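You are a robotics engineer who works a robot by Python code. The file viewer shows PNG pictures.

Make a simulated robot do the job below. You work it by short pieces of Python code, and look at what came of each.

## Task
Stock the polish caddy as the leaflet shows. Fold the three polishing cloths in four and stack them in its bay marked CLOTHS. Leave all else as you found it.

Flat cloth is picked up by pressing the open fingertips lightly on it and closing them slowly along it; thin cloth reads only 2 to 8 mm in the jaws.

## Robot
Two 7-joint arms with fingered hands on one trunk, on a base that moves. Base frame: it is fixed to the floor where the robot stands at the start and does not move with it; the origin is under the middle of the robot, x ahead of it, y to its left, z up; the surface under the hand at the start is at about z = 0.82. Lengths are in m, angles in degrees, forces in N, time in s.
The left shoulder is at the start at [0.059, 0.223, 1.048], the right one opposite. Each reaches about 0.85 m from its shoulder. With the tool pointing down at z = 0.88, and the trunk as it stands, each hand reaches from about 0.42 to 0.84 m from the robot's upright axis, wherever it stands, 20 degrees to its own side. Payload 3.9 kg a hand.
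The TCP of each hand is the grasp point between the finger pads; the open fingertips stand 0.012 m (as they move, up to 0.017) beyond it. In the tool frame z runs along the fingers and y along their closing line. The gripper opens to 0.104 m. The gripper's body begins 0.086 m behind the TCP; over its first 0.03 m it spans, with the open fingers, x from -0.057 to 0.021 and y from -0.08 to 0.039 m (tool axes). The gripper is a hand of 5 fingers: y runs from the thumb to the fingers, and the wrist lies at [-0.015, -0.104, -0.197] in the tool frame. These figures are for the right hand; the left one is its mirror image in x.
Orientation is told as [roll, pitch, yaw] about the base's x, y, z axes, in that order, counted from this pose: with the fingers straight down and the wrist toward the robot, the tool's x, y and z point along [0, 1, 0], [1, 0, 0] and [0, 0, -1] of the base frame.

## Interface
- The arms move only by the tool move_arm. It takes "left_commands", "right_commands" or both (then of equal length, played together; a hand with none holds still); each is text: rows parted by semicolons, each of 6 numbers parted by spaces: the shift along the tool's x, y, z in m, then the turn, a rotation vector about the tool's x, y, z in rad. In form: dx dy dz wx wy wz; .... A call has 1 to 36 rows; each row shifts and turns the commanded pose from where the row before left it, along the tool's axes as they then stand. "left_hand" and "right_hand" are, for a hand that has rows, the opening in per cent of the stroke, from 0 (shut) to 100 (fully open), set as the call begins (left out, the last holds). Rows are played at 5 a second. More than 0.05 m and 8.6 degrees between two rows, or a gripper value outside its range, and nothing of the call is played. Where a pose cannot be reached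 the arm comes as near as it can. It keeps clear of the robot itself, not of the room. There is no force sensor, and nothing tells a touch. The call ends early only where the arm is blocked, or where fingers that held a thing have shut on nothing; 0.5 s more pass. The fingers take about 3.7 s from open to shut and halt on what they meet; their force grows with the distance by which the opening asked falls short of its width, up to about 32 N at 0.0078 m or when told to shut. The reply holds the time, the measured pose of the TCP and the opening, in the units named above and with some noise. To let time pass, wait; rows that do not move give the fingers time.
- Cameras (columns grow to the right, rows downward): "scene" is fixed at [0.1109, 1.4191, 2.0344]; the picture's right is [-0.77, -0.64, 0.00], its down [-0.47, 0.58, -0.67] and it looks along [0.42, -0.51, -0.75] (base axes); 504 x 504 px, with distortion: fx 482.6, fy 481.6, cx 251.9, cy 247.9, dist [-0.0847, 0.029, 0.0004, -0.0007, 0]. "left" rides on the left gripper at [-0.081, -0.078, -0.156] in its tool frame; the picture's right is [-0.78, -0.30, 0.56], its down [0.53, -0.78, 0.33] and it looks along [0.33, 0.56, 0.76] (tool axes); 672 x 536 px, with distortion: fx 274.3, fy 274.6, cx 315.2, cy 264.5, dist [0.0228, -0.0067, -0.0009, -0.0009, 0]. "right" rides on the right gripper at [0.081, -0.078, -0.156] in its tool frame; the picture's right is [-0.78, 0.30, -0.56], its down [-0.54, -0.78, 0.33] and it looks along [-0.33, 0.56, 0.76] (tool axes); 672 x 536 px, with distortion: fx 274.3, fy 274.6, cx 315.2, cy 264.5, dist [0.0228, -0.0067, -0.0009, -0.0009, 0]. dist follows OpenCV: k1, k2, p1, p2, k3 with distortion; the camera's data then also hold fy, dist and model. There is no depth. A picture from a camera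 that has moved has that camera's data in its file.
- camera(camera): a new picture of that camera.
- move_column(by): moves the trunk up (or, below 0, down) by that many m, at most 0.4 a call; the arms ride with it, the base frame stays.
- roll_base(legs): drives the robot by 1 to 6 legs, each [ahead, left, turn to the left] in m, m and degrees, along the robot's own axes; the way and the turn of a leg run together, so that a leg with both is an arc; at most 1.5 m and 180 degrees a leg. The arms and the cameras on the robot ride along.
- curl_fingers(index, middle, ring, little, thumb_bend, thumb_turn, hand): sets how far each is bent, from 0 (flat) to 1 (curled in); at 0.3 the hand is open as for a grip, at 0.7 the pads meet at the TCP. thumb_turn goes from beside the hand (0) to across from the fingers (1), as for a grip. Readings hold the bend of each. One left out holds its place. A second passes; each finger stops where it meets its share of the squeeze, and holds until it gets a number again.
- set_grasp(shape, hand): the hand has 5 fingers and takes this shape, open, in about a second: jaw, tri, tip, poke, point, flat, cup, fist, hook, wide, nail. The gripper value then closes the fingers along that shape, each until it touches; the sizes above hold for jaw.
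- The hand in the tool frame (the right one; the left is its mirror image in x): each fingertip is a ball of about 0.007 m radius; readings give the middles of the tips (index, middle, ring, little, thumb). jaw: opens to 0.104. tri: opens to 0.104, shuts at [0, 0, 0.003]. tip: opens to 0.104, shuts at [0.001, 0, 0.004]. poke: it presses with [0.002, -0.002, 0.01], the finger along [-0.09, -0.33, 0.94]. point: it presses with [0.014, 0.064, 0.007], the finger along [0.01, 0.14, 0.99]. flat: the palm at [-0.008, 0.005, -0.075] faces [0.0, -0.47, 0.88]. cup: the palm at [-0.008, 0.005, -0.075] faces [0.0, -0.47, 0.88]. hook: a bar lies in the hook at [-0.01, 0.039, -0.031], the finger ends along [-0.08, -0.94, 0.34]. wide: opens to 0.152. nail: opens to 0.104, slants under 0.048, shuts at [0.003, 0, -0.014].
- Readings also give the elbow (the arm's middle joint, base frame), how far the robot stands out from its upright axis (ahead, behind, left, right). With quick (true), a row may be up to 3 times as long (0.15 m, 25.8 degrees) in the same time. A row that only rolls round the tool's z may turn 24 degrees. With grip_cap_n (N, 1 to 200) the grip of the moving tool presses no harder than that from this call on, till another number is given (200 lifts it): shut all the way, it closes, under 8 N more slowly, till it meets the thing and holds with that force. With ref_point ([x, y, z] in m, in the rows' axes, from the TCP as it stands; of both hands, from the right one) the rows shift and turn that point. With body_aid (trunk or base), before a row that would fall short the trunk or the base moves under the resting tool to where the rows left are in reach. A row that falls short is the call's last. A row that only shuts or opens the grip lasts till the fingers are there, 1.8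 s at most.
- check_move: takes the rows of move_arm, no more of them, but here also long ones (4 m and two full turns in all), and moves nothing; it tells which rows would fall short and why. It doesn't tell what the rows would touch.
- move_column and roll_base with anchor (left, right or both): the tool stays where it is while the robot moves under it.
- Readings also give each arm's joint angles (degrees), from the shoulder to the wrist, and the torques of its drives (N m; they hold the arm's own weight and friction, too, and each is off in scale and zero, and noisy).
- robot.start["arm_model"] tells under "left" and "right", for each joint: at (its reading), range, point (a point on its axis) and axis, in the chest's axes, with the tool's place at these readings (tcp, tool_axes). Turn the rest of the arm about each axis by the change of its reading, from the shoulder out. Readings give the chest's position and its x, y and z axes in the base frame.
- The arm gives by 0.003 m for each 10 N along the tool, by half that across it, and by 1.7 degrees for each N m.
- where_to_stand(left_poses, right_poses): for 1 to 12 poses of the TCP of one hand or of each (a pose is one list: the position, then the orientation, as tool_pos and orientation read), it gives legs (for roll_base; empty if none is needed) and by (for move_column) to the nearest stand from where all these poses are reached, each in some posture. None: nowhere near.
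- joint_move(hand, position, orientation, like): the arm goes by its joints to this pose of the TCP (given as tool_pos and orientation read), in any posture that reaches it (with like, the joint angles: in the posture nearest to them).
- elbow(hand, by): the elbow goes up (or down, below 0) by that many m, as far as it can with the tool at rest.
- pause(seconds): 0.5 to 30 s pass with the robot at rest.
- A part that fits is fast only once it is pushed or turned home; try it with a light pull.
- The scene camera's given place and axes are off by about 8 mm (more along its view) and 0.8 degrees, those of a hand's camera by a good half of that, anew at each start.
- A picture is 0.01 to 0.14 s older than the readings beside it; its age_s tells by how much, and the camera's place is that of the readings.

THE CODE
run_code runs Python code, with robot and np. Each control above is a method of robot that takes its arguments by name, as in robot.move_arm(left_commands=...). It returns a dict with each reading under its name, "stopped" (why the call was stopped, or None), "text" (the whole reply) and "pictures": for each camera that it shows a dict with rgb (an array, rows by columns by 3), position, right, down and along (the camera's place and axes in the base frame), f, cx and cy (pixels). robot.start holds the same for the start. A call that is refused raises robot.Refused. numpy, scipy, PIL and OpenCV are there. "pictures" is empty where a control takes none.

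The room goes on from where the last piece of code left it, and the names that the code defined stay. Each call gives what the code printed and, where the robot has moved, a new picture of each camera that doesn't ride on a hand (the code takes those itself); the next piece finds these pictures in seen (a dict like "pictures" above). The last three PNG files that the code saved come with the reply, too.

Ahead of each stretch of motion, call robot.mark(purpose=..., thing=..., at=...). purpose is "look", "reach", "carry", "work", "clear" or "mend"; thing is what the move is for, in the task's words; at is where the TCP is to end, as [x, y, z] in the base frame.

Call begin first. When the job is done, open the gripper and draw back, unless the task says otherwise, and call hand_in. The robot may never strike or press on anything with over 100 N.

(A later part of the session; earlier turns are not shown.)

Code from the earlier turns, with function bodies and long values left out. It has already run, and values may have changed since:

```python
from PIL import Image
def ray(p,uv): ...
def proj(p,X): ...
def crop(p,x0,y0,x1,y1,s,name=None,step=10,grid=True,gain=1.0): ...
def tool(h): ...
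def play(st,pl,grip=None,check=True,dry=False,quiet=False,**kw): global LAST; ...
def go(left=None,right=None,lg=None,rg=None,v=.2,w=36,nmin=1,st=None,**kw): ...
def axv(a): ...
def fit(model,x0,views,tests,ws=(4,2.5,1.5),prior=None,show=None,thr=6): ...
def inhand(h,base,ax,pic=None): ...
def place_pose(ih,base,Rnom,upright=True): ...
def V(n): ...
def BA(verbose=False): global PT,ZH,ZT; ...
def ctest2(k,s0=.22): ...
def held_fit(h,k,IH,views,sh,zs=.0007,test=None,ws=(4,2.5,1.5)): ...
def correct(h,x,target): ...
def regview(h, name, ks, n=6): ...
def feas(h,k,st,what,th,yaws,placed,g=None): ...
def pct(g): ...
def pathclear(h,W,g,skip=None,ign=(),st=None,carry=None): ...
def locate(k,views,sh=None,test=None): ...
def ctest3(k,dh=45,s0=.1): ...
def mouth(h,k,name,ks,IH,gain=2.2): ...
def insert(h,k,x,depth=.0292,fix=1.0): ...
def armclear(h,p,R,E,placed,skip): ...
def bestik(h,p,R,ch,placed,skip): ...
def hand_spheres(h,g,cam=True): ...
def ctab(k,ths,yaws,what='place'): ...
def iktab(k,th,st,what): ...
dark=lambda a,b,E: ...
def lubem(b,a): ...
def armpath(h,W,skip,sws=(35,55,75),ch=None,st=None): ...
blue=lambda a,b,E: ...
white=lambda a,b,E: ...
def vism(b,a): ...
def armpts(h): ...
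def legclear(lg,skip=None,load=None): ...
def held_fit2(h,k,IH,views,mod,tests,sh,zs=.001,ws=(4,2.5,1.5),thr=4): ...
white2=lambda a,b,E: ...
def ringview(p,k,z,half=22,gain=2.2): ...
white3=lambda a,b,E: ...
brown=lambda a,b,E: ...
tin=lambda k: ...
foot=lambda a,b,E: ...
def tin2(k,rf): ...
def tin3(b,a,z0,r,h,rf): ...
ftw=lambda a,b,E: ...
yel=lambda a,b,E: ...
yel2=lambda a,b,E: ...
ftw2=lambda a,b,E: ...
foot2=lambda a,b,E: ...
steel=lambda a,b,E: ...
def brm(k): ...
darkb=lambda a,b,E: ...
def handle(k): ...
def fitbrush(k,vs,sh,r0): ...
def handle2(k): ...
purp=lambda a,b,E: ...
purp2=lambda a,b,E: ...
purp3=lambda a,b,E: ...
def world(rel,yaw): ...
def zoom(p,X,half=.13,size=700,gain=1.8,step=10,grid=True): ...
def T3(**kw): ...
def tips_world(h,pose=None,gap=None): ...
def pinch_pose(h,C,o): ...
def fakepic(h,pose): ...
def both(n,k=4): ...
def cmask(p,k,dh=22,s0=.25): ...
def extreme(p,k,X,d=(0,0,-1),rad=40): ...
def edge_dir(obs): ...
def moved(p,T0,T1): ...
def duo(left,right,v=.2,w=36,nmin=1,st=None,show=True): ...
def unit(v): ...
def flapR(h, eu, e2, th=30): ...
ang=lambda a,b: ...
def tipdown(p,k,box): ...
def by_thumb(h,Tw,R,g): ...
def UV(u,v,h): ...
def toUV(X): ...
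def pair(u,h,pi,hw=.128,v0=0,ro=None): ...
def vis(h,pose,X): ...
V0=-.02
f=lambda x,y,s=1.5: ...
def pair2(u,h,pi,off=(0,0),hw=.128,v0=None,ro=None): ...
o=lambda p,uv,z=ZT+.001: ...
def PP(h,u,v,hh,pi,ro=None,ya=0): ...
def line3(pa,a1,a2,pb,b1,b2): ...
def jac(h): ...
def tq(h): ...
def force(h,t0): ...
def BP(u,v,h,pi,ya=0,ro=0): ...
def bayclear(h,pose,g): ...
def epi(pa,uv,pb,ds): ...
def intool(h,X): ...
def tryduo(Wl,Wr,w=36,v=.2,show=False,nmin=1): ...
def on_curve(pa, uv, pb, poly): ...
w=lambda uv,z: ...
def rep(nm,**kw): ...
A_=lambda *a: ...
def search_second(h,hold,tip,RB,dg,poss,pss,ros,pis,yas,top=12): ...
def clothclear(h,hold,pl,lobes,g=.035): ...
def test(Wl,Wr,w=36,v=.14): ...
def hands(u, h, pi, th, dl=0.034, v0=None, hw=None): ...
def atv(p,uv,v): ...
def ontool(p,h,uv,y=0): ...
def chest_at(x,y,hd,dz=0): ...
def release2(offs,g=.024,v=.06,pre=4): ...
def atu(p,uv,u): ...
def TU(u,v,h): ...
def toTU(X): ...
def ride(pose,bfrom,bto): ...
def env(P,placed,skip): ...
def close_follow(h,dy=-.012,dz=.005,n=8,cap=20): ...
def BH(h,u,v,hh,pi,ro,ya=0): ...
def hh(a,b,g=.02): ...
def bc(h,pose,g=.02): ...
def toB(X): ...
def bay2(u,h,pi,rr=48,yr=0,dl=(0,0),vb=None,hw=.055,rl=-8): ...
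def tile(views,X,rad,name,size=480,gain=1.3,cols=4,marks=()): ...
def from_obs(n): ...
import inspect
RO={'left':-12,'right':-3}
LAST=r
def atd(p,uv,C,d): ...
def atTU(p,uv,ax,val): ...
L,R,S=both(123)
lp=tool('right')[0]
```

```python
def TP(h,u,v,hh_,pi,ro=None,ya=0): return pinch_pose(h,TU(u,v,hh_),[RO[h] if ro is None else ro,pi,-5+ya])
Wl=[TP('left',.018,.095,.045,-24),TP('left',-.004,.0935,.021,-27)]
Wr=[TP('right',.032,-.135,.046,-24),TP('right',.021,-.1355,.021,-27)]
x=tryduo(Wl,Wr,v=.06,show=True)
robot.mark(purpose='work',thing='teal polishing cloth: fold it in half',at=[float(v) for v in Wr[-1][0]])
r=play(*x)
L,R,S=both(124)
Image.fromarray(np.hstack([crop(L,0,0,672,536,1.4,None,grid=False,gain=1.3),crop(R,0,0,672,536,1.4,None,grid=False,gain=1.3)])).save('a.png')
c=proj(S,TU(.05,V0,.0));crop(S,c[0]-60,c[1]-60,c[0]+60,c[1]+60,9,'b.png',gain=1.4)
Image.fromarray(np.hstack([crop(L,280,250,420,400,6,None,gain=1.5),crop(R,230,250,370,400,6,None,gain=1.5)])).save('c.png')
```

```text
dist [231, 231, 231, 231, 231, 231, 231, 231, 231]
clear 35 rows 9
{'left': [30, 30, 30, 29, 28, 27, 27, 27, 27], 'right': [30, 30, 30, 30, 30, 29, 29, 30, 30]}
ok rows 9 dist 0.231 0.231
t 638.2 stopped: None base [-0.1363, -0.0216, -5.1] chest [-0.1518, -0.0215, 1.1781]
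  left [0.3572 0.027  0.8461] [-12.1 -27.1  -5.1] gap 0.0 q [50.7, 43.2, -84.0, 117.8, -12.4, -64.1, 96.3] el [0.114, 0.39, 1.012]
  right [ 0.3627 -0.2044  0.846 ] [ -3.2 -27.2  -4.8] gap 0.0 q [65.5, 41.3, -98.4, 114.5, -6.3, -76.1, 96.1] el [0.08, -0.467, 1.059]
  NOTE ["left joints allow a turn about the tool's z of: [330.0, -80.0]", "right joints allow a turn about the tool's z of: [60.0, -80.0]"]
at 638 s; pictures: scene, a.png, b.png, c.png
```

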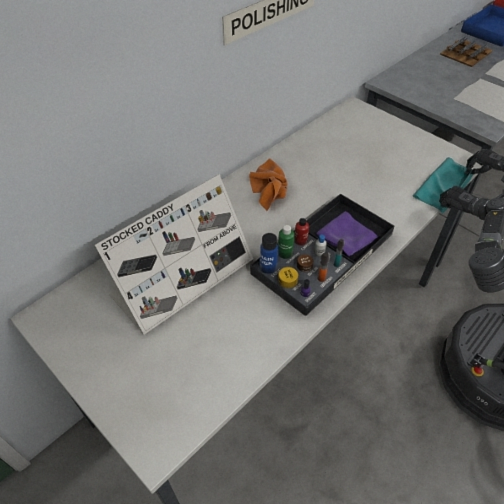

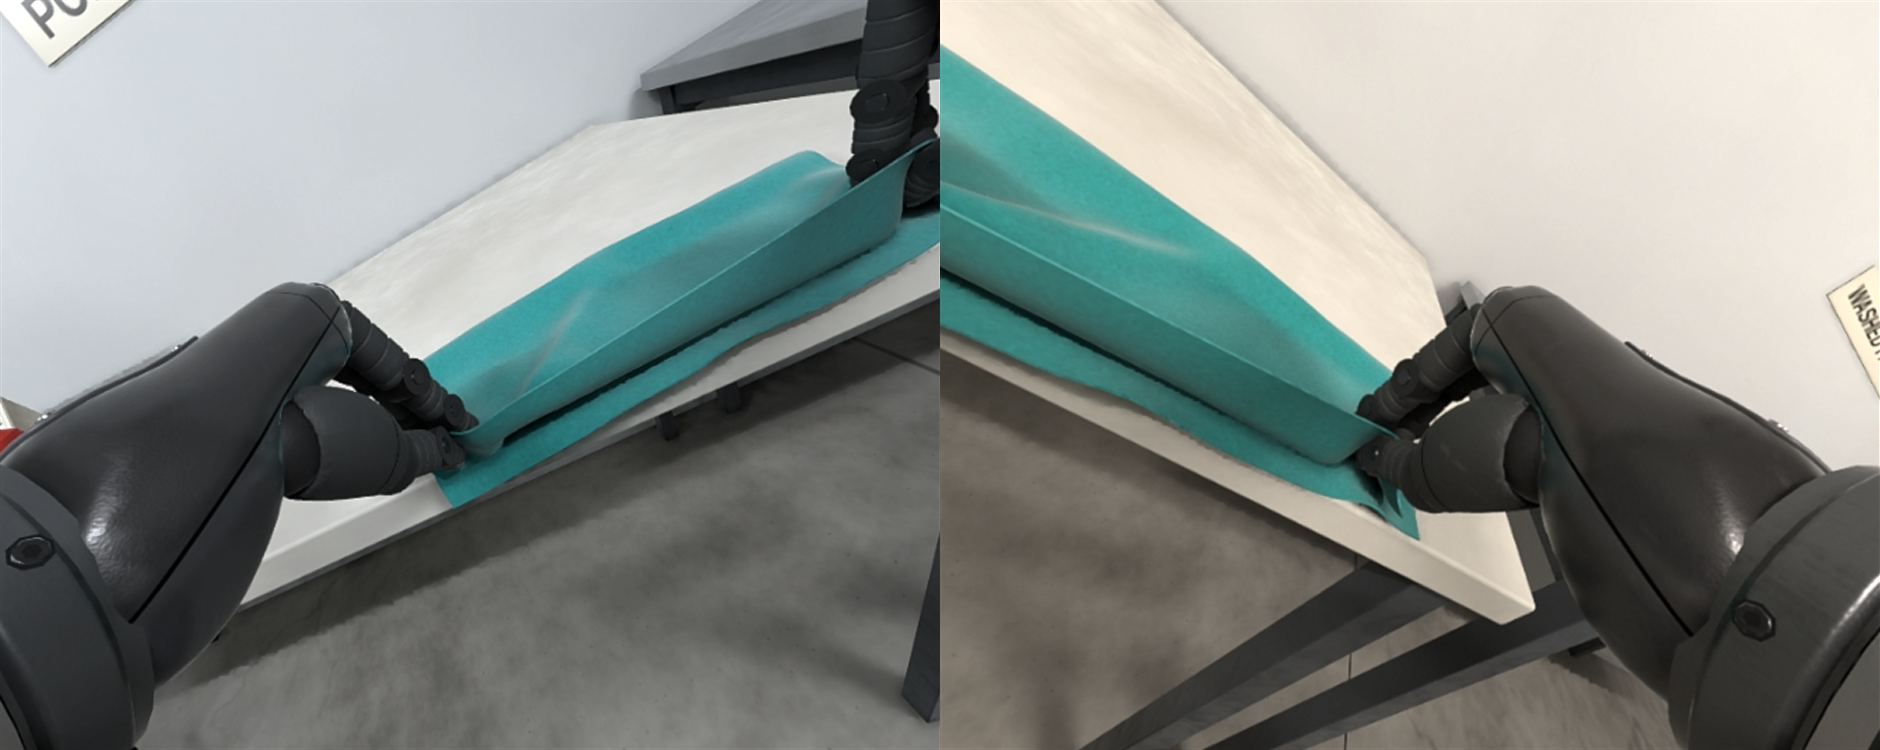

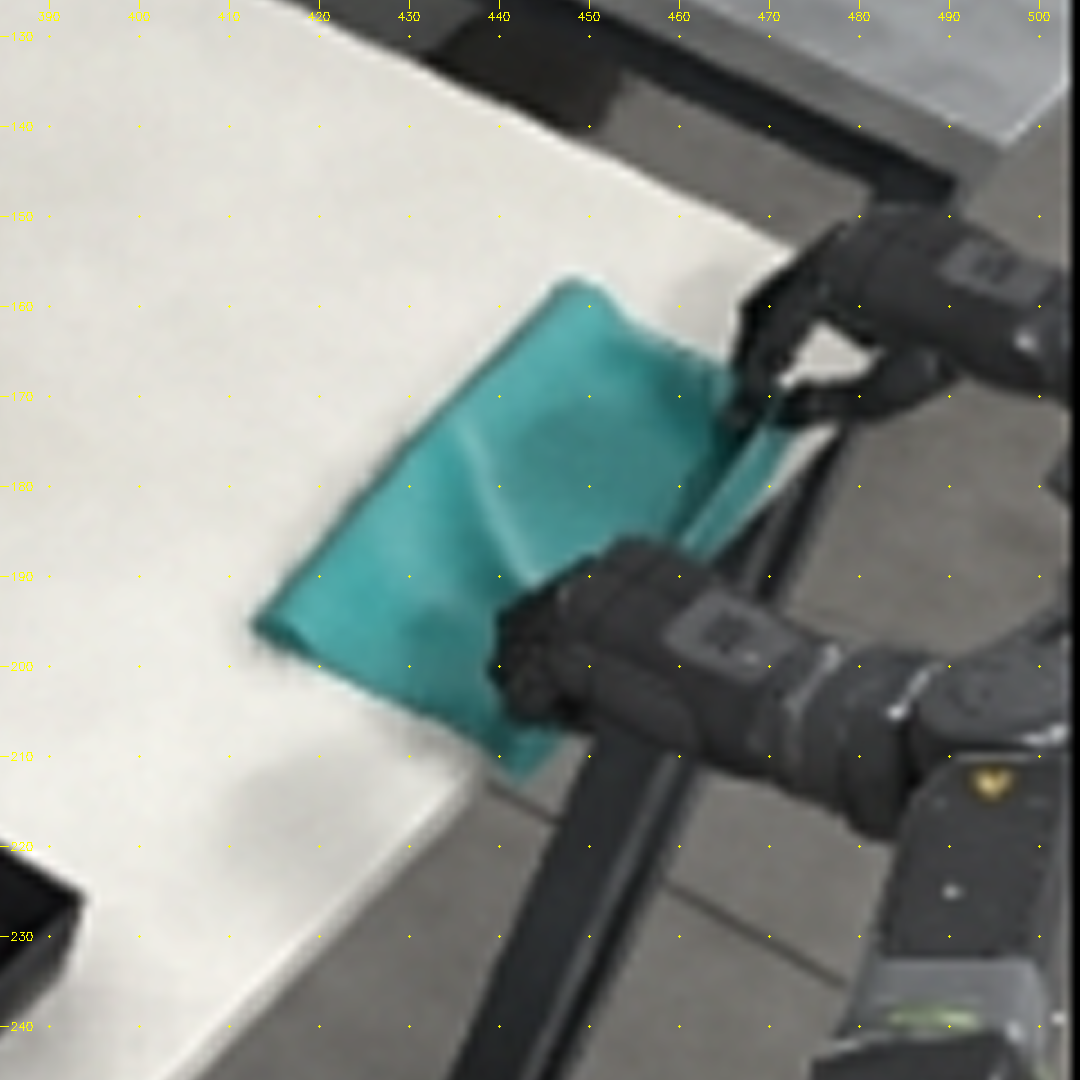

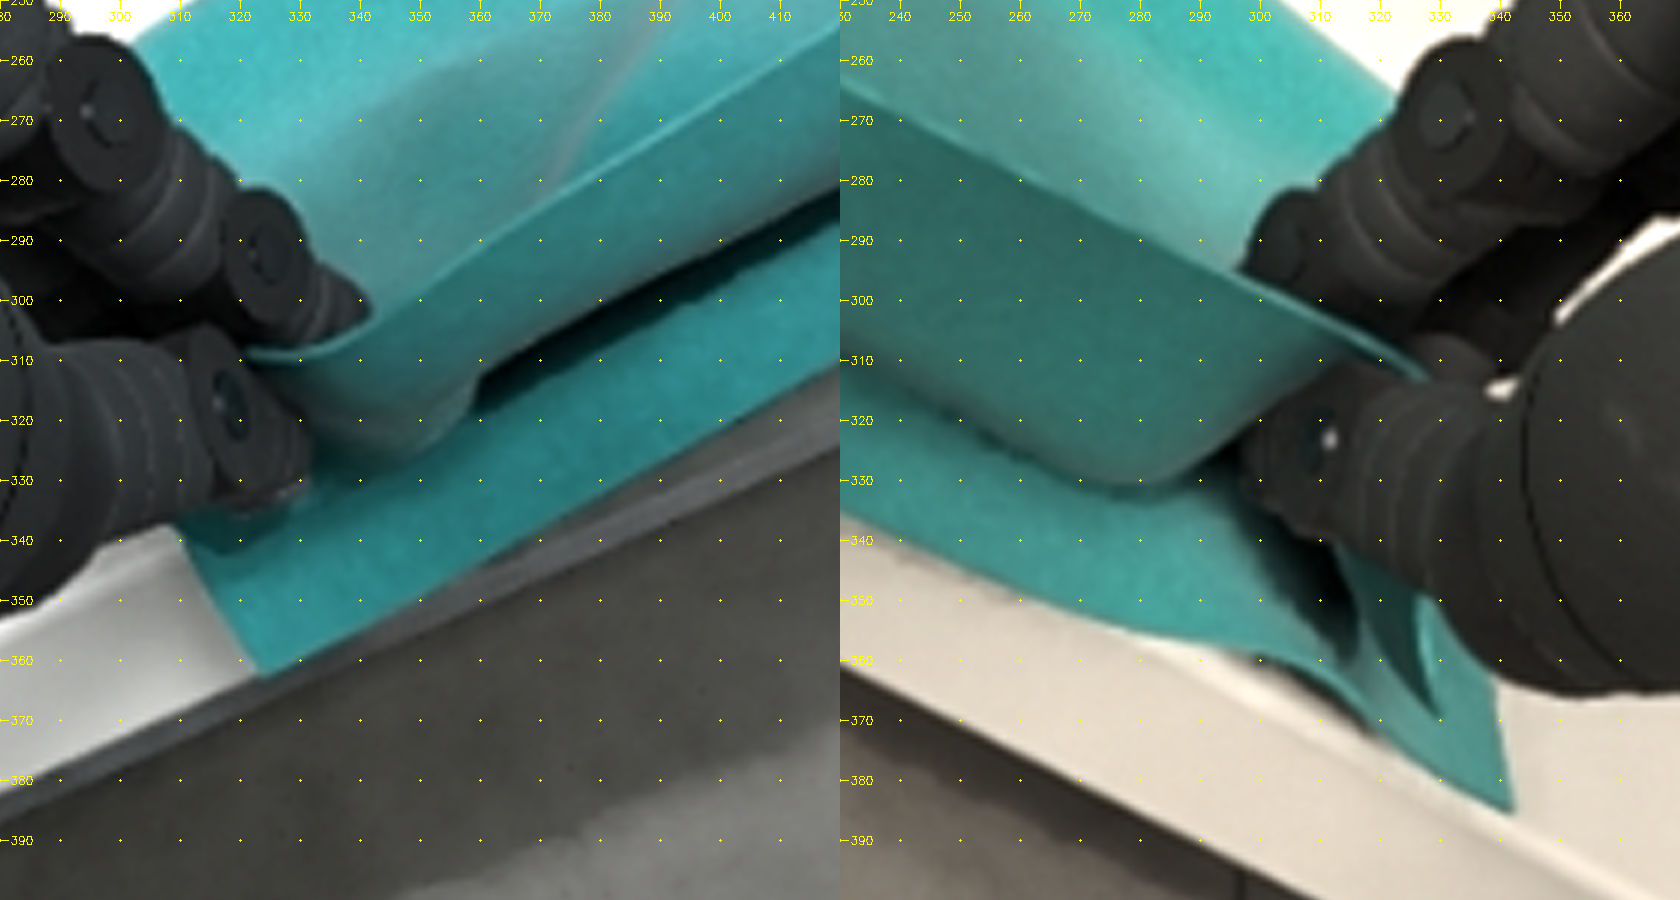

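```python
for hgt in(0,-.003):
    print('BL',atTU(L,(324,363),2,hgt),atTU(S,(442.5,213),2,hgt),'BR',atTU(R,(342,385.5),2,hgt+.002))
for hgt in(.002,.006,.012,.018): print(hgt,'crease S',atTU(S,(412.3,195.5),2,hgt),atTU(S,(448,157),2,hgt),'L',atTU(L,(577,108),2,hgt),atTU(L,(430,180),2,hgt))
lp=tool('right')[0]
X=rep('RC',L124=(577,108),S124=(448.5,157));print(toTU(X))
print('left side bottom',[atTU(S,uv,2,.002) for uv in[(415,198),(420,200.5),(430,205.5),(438,210)]])
crop(S,400,175,460,220,20,'a.png',gain=1.5,step=5)
```

```text
BL [-0.0256  0.1014  0.    ] [-0.0175  0.1172  0.    ] BR [-0.0011 -0.1827  0.002 ]
BL [-0.0229  0.1026 -0.003 ] [-0.0167  0.1138 -0.003 ] BR [ 0.0018 -0.1861 -0.001 ]
0.002 crease S [0.1092 0.1164 0.002 ] [ 0.1264 -0.1869  0.002 ] L [ 0.1276 -0.1915  0.002 ] [ 0.1432 -0.0535  0.002 ]
0.006 crease S [0.1075 0.1209 0.006 ] [ 0.1247 -0.1813  0.006 ] L [ 0.1193 -0.1842  0.006 ] [ 0.1344 -0.0504  0.006 ]
0.012 crease S [0.1051 0.1277 0.012 ] [ 0.1222 -0.1731  0.012 ] L [ 0.1068 -0.1734  0.012 ] [ 0.1212 -0.0458  0.012 ]
0.018 crease S [0.1027 0.1344 0.018 ] [ 0.1197 -0.1648  0.018 ] L [ 0.0943 -0.1625  0.018 ] [ 0.1079 -0.0412  0.018 ]
RC [ 0.4623 -0.2654  0.8251] err 0.9 rel [ 0.1   -0.061 -0.021] d 0.119
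[ 0.1247 -0.1884  0.0029]
left side bottom [array([0.0948, 0.1211, 0.002 ]), array([0.0745, 0.1198, 0.002 ]), array([0.0343, 0.1171, 0.002 ]), array([0.0014, 0.1172, 0.002 ])]
at 638 s; pictures: a.png
```

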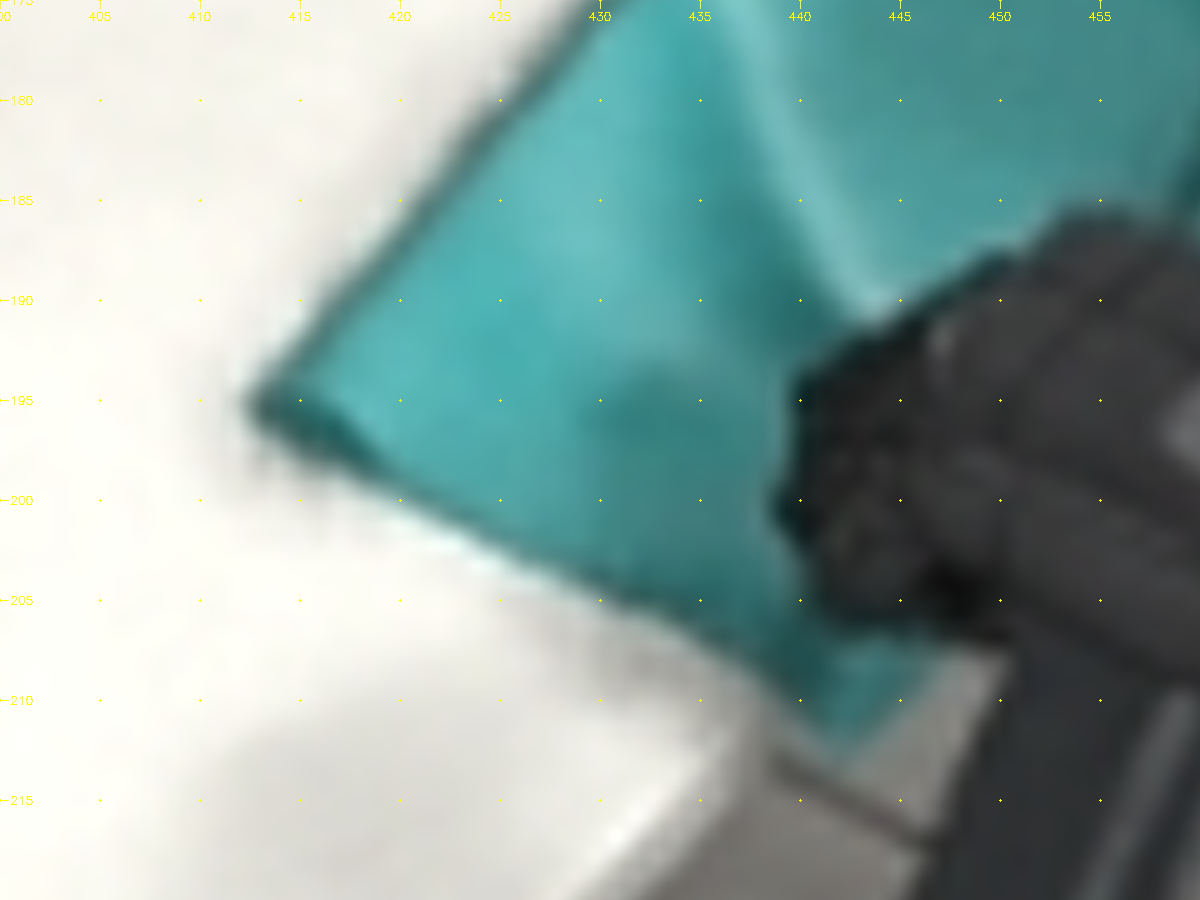

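```python
x=release2({'left':[(.004,0,.002),(-.014,0,.006),(-.045,.002,.025),(-.08,.005,.07)],'right':[(.005,0,.002),(-.014,0,.007),(-.045,0,.026),(-.09,0,.07)]},g=.026,v=.07)
robot.mark(purpose='clear',thing='teal polishing cloth, folded in half',at=[float(v) for v in x[1]['right'][-1][0]])
r=play(*x,{'left':pct(.026),'right':pct(.026)})
L,R,S=both(125)
Image.fromarray(np.hstack([crop(L,0,0,672,536,1.4,None,grid=False,gain=1.3),crop(R,0,0,672,536,1.4,None,grid=False,gain=1.3)])).save('a.png')
c=proj(S,TU(.05,V0,.0));crop(S,c[0]-60,c[1]-60,c[0]+60,c[1]+60,9,'b.png',gain=1.4)
```

```text
t 642.3 stopped: None base [-0.1364, -0.0216, -5.1] chest [-0.1524, -0.0214, 1.1783]
  left [0.2774 0.0393 0.9163] [-12.1 -27.1  -5.1] gap 0.0281 q [50.8, 48.3, -82.6, 139.5, -9.7, -80.3, 92.2] el [0.102, 0.413, 1.026]
  right [ 0.2735 -0.1964  0.9163] [ -3.2 -27.2  -4.8] gap 0.0277 q [67.5, 45.8, -97.4, 137.6, -4.0, -94.3, 93.0] el [0.067, -0.486, 1.074]
  NOTE ["left joints allow a turn about the tool's z of: [90.0, -40.0]", "right joints allow a turn about the tool's z of: [70.0, -90.0]"]
at 642 s; pictures: scene, a.png, b.png
```

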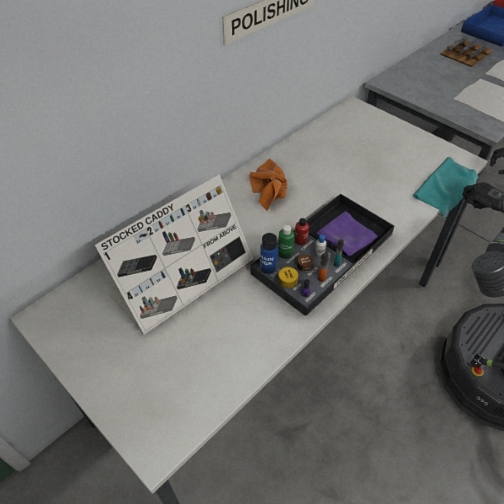

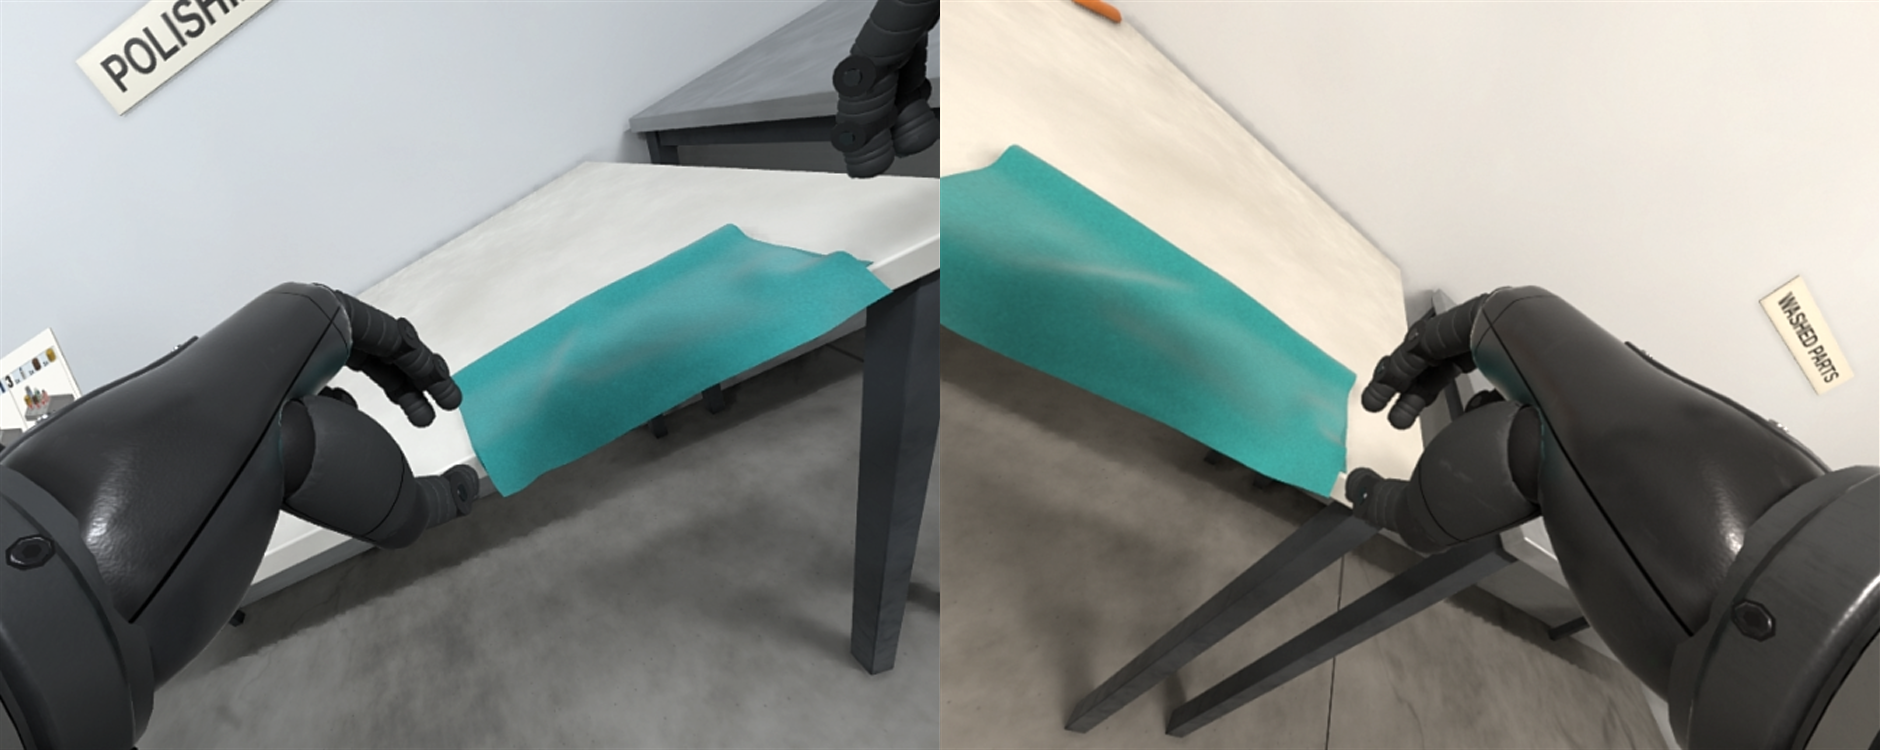

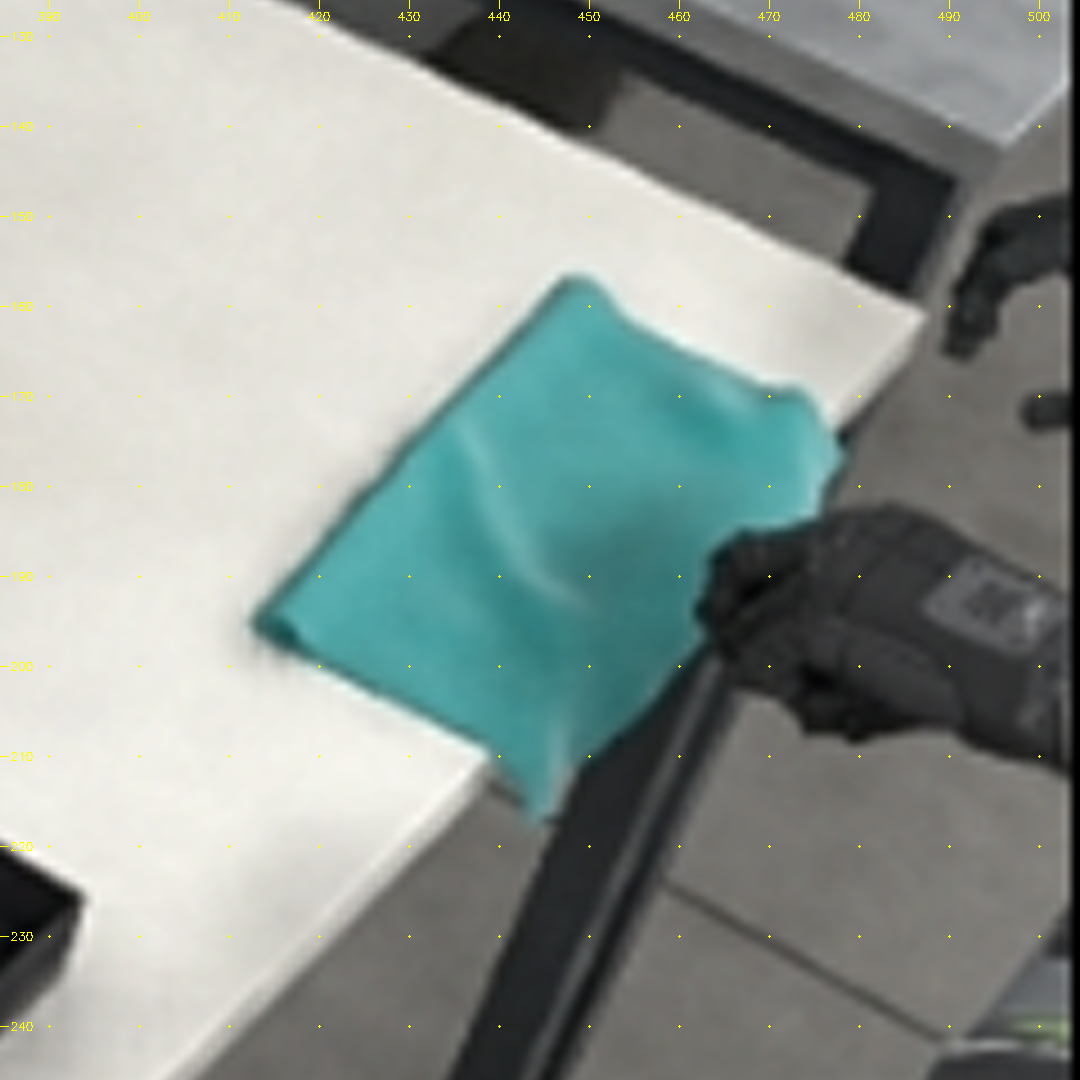

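```python
lp=TU(0,0,0)
X=rep('TL',L125=(360,354),S125=(444,217.3));print(toTU(X))
X=rep('TR',L125=(637,208),R125=(278,354));print(toTU(X))
X=rep('TR',L125=(637,208),R125=(278,354),S125=(478.5,177));print(toTU(X))
X=rep('BR',L125=(621,188),R125=(290,337));print(toTU(X))
X=rep('CR',L125=(522,160),R125=(296,268),S125=(448.5,157));print(toTU(X))
X=rep('CL',R125=(53,104),S125=(413.5,194));print(toTU(X))
Image.fromarray(np.vstack([np.hstack([crop(L,310,270,430,370,7,None,gain=1.4),crop(R,210,270,330,370,7,None,gain=1.4)]),np.hstack([crop(L,540,140,660,240,7,None,gain=1.4),crop(R,0,90,240,290,3.5,None,gain=1.4,step=20)])])).save('a.png')
```

```text
TL [0.3379 0.0378 0.7948] err 0.6 rel [-0.016  0.105 -0.027] d 0.11
[-0.0252  0.1031 -0.0275]
TR [ 0.3256 -0.2478  0.8076] err 0.6 rel [-0.029 -0.181 -0.015] d 0.184
[-0.0131 -0.1825 -0.0146]
TR [ 0.3227 -0.2449  0.8104] err 0.9 rel [-0.031 -0.178 -0.012] d 0.181
[-0.0162 -0.1799 -0.0118]
BR [ 0.3441 -0.2546  0.8194] err 0.1 rel [-0.01  -0.188 -0.003] d 0.188
[ 0.006  -0.1878 -0.0029]
CR [ 0.4605 -0.2578  0.8301] err 1.6 rel [ 0.106 -0.191  0.008] d 0.218
[ 0.1222 -0.1809  0.0079]
CL [0.4687 0.0425 0.8335] err 2.3 rel [0.115 0.11  0.011] d 0.159
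[0.1048 0.119  0.0113]
at 642 s; pictures: a.png
```

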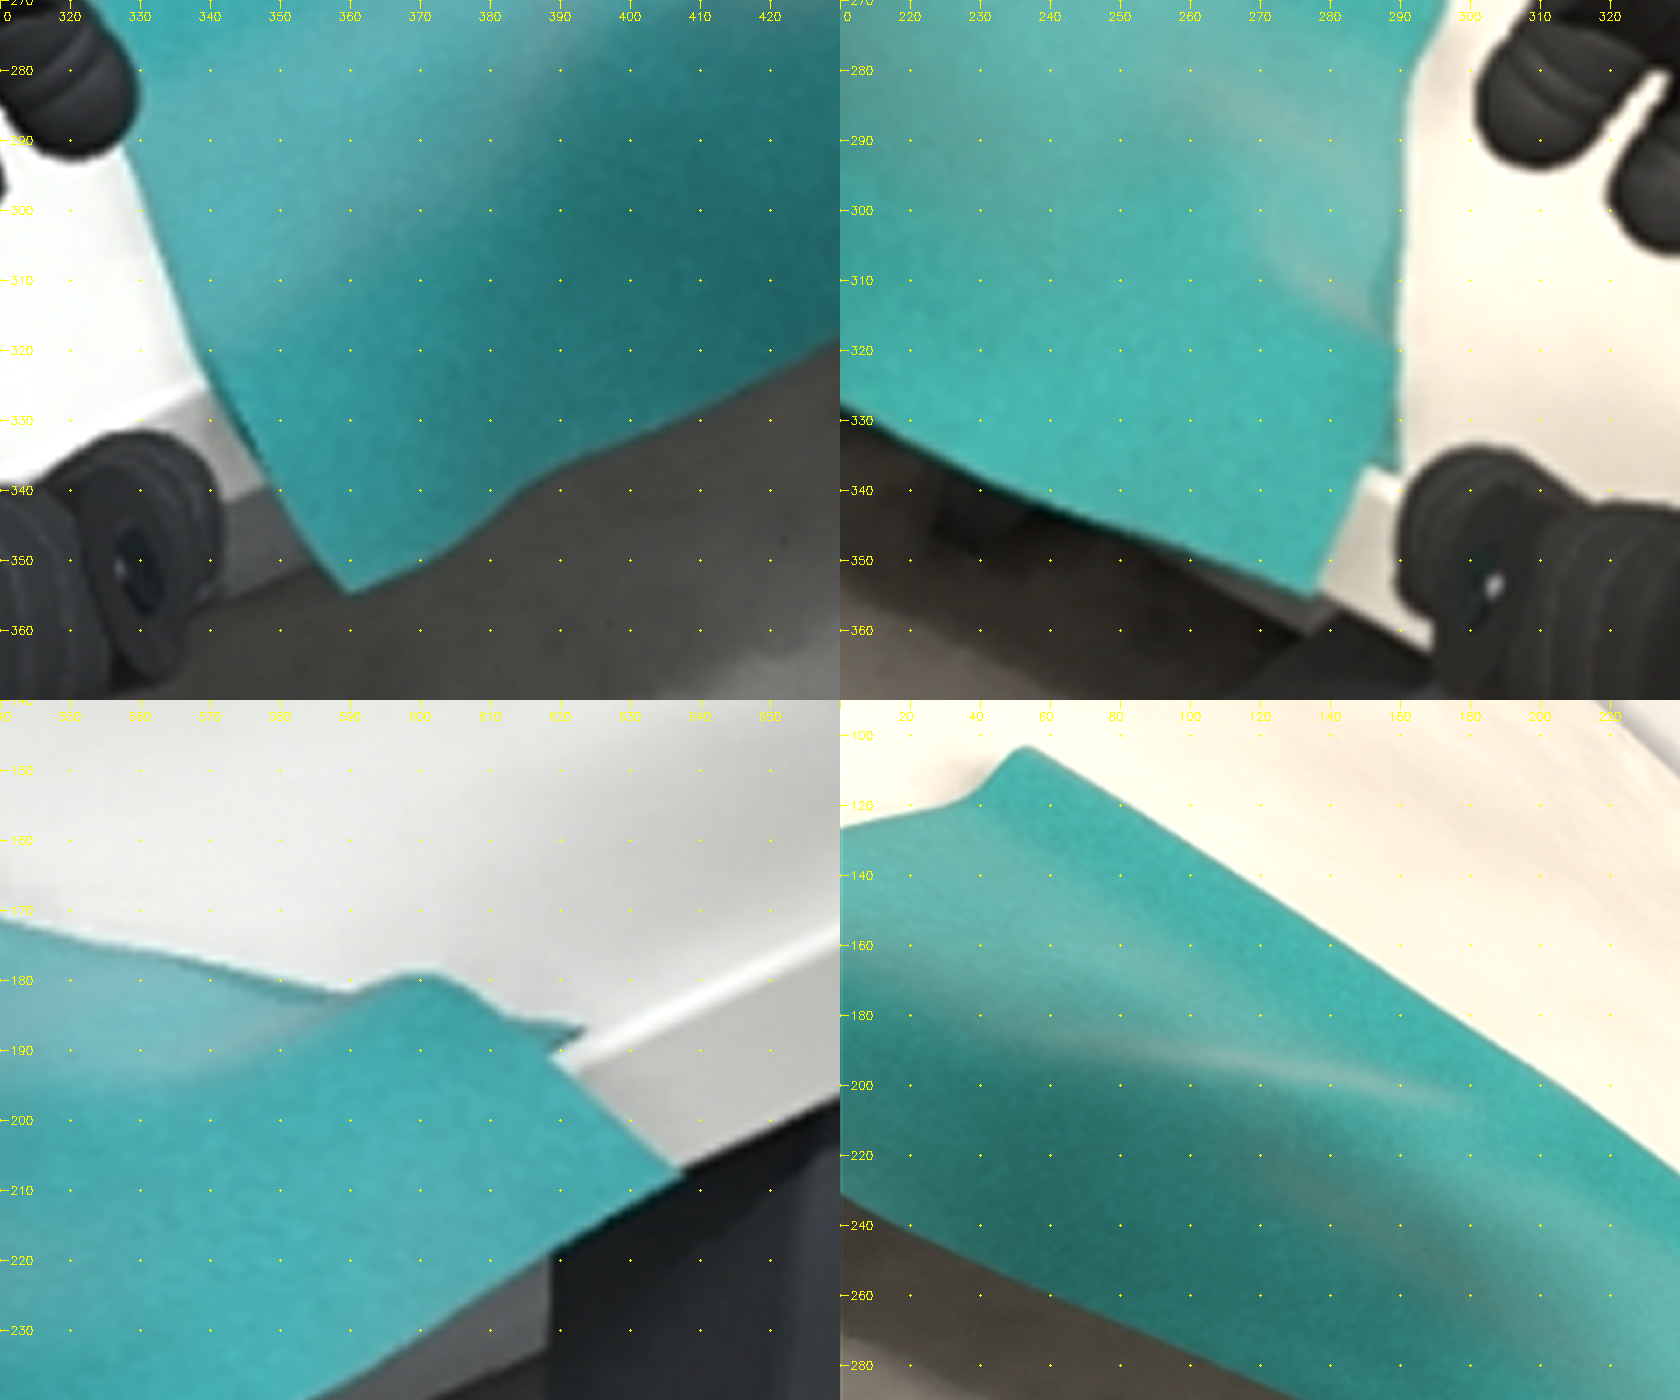

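```python
import linecache
ks=[k for k in linecache.cache if not k.endswith('.py')]
print(len(ks),ks[:3],ks[-3:], hands.__code__.co_filename)
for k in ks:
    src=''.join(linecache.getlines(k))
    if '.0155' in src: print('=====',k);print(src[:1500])
```

```text
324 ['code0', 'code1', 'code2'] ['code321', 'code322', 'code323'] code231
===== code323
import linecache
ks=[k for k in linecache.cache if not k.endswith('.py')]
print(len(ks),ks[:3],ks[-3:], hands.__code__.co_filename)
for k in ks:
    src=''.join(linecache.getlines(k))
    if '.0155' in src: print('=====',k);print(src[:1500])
at 642 s; pictures: none, as the robot has not moved
```

```python
RL=tool('left')[1];RR=tool('right')[1]
tl=np.array(LAST['left_fingertips'][4]);tr=np.array(LAST['right_fingertips'][4]);print(tl,tr)
def TH(h,u,v,hh_): 
    R_=RL if h=='left' else RR;return TU(u,v,hh_)-R_@(tl if h=='left' else tr),R_
Wl=[TH('left',.02,.088,.06),TH('left',.05,.085,.03),TH('left',.055,.085,.0095)]
Wr=[TH('right',.03,-.15,.06),TH('right',.064,-.155,.03),TH('right',.07,-.155,.0095)]
x=tryduo(Wl,Wr,v=.09)
for h,q in(('left',Wl[-1]),('right',Wr[-1])):
    Sx=hand_spheres(h,.028);P=np.array([toTU(p) for p in Sx[:,:3]@q[1].T+q[0]]);lo=P[:,2]-Sx[:,3];o_=np.argsort(lo)[:6];print(h,np.c_[P[o_],lo[o_]].round(3).tolist())
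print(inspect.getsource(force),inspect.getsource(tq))
```

```text
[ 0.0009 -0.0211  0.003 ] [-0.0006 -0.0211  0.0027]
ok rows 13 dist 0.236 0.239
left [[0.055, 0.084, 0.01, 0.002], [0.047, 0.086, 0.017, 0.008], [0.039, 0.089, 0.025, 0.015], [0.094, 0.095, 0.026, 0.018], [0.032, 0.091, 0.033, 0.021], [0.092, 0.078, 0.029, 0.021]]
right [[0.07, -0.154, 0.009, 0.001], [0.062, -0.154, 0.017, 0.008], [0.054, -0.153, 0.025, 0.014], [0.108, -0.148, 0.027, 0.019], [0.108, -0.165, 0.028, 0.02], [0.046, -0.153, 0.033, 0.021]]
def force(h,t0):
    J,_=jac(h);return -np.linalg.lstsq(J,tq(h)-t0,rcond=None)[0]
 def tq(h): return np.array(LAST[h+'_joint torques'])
at 642 s; pictures: scene
```

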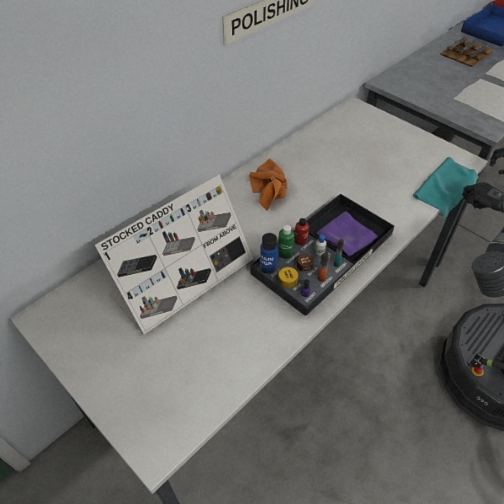

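```python
robot.mark(purpose='mend',thing='teal polishing cloth: even up its two layers',at=[float(v) for v in TH('left',.077,.085,.0095)[0]])
play(*x)
go(left=[TH('left',.066,.085,.0095)],right=[TH('right',.082,-.155,.0095)],v=.03)
L,R,S=both(126)
Image.fromarray(np.hstack([crop(L,200,200,672,536,2,None,step=20,gain=1.3),crop(R,0,200,472,536,2,None,step=20,gain=1.3)])).save('a.png')
c=proj(S,TU(.05,V0,.0));crop(S,c[0]-60,c[1]-60,c[0]+60,c[1]+60,9,'b.png',gain=1.4)
```

```text
t 645.5 stopped: None base [-0.1364, -0.0216, -5.1] chest [-0.1513, -0.0217, 1.178]
  left [0.4339 0.0112 0.8436] [-12.1 -27.1  -5.1] gap 0.0281 q [54.2, 36.6, -80.0, 102.3, -6.4, -54.8, 92.0] el [0.14, 0.357, 1.011]
  right [ 0.4286 -0.2278  0.844 ] [ -3.2 -27.2  -4.8] gap 0.0277 q [67.3, 39.7, -95.1, 101.6, -2.5, -64.4, 93.1] el [0.09, -0.461, 1.064]
  NOTE ["left joints allow a turn about the tool's z of: [340.0, -130.0]", "right joints allow a turn about the tool's z of: [120.0, -340.0]"]
t 647.2 stopped: None base [-0.1363, -0.0216, -5.1] chest [-0.1512, -0.0217, 1.178]
  left [0.4445 0.0106 0.8447] [-12.1 -27.1  -5.1] gap 0.0281 q [55.8, 36.0, -80.9, 100.3, -5.4, -53.6, 92.3] el [0.145, 0.354, 1.016]
  right [ 0.4396 -0.2289  0.8438] [ -3.1 -27.2  -4.8] gap 0.0279 q [68.4, 38.8, -95.8, 99.2, -1.8, -62.9, 93.4] el [0.095, -0.457, 1.068]
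  NOTE ["left joints allow a turn about the tool's z of: [340.0, -140.0]", "right joints allow a turn about the tool's z of: [130.0, -340.0]"]
at 647 s; pictures: scene, a.png, b.png
```

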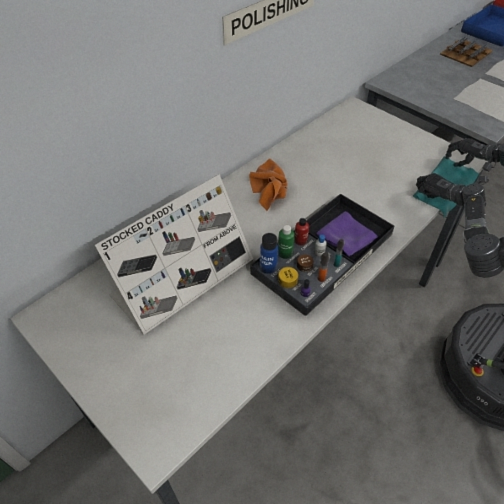

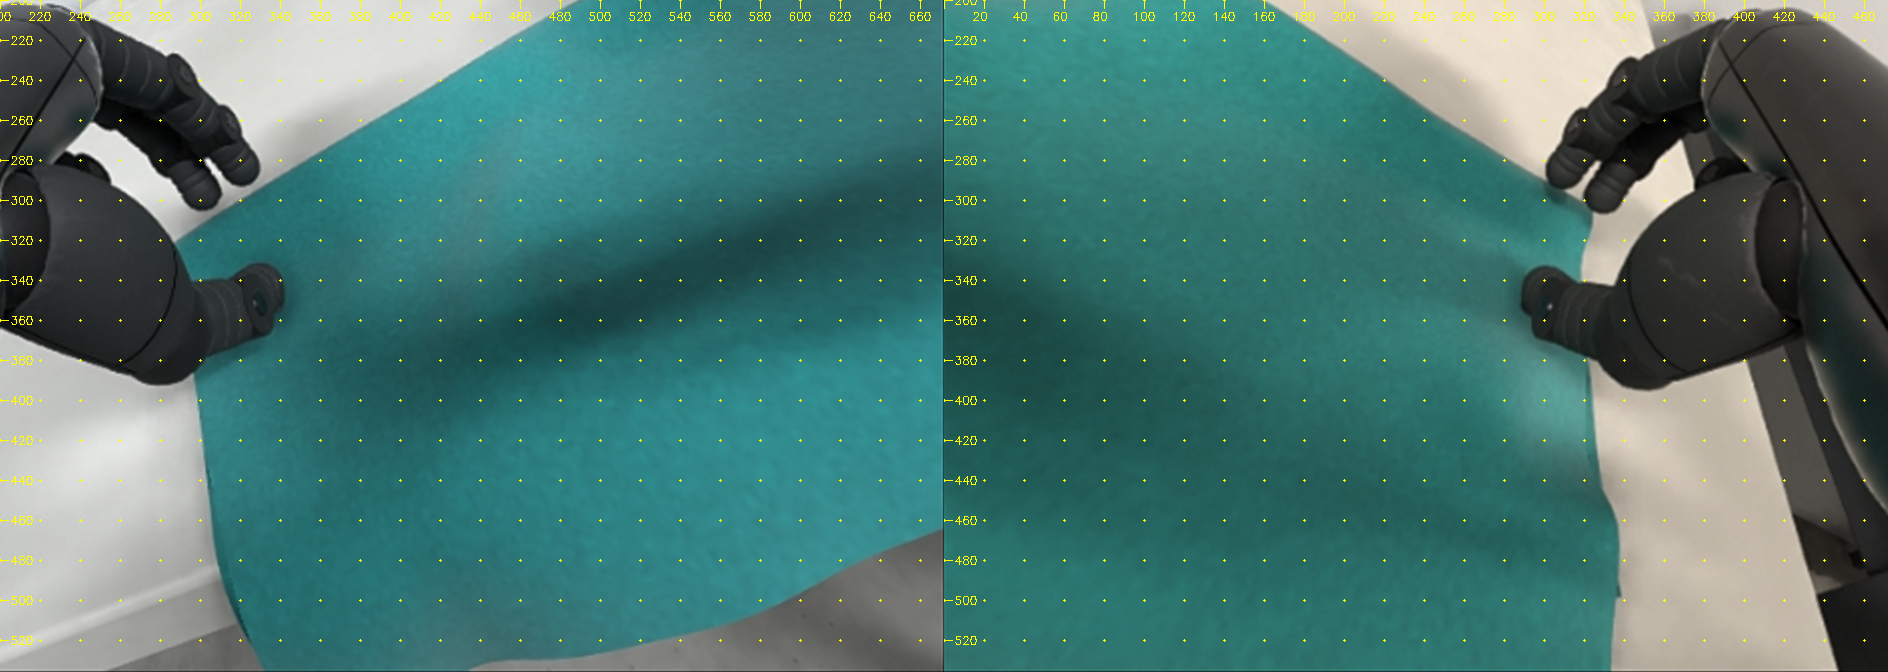

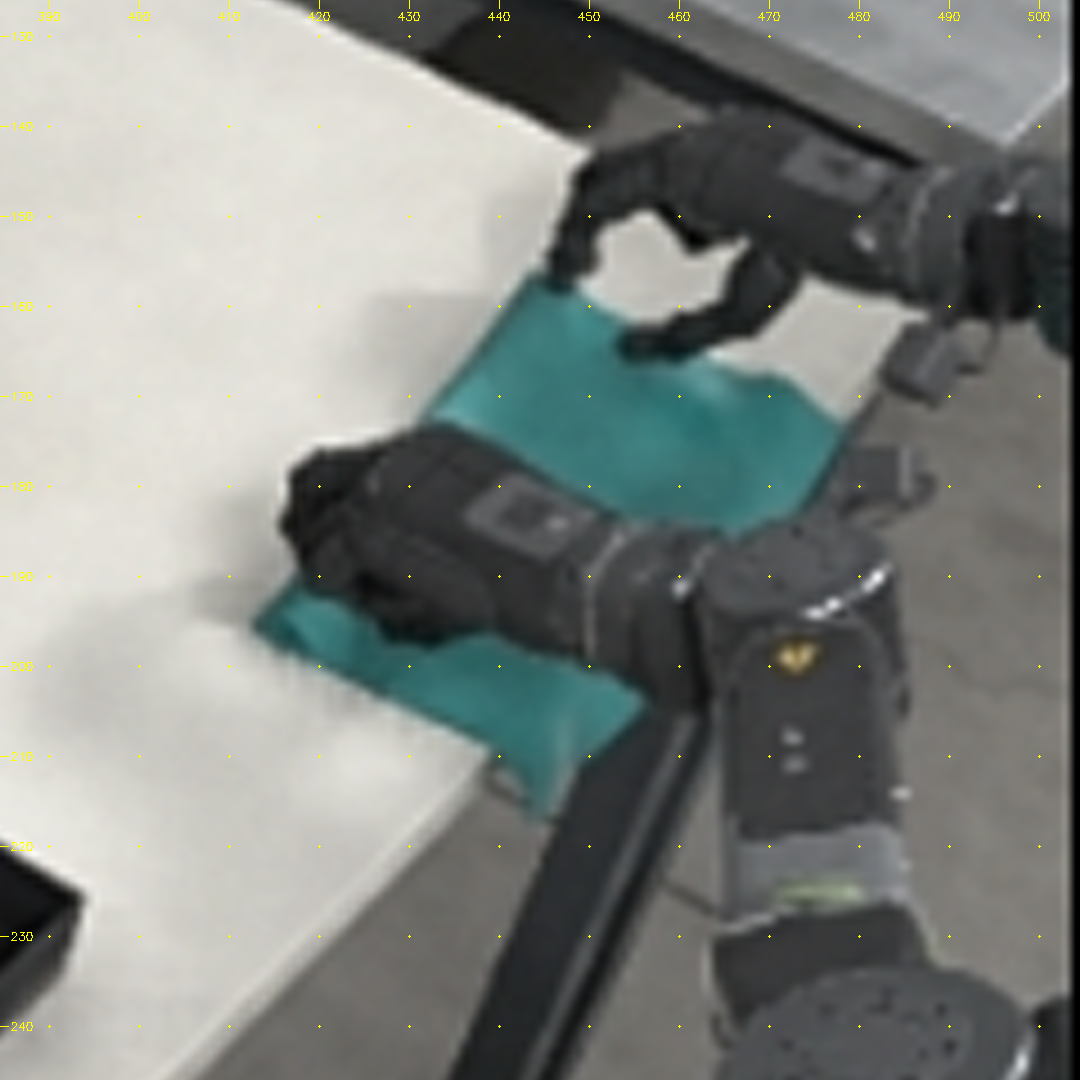

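```python
for hgt in(.002,0,-.002):
    print(hgt,'BR now',atTU(R,(338,498),2,hgt),'before',atTU(V('R125'),(290,337.5),2,hgt),atTU(V('R124'),(342,385.5),2,hgt))
print('BL now',[atTU(L,(324,520),2,hgt) for hgt in(-.004,-.008,-.012)],'table edge',atTU(L,(305,486),2,0))
print('crease R',atTU(R,(323,305),2,.008),atTU(S,(445,156),2,.008))
for h in('left','right'): print(h,toTU(tips_world(h)[2]).round(4),LAST[h+'_fingertips'][4],LAST[h+'_bend'])
Image.fromarray(np.hstack([crop(L,280,420,380,536,8,None,gain=1.6),crop(R,290,420,390,536,8,None,gain=1.6)])).save('a.png')
```

```text
0.002 BR now [ 0.0136 -0.1879  0.002 ] before [ 0.0002 -0.1844  0.002 ] [-0.0011 -0.1827  0.002 ]
0 BR now [ 0.0144 -0.1899 -0.    ] before [ 0.0024 -0.1858  0.    ] [ 0.0009 -0.185   0.    ]
-0.002 BR now [ 0.0152 -0.192  -0.002 ] before [ 0.0045 -0.1873 -0.002 ] [ 0.0028 -0.1872 -0.002 ]
BL now [array([-0.0116,  0.1042, -0.004 ]), array([-0.0102,  0.1061, -0.008 ]), array([-0.0088,  0.108 , -0.012 ])] table edge [0.0008 0.1103 0.    ]
crease R [ 0.1359 -0.1772  0.008 ] [ 0.1358 -0.1756  0.008 ]
left [0.066  0.0854 0.0101] [0.0009, -0.0211, 0.003] [0.6, 0.6, 0.95, 0.96, 0.59, 1.0]
right [ 0.0814 -0.1548  0.0095] [-0.0006, -0.0211, 0.0027] [0.6, 0.6, 0.95, 0.96, 0.6, 1.0]
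at 647 s; pictures: a.png
```

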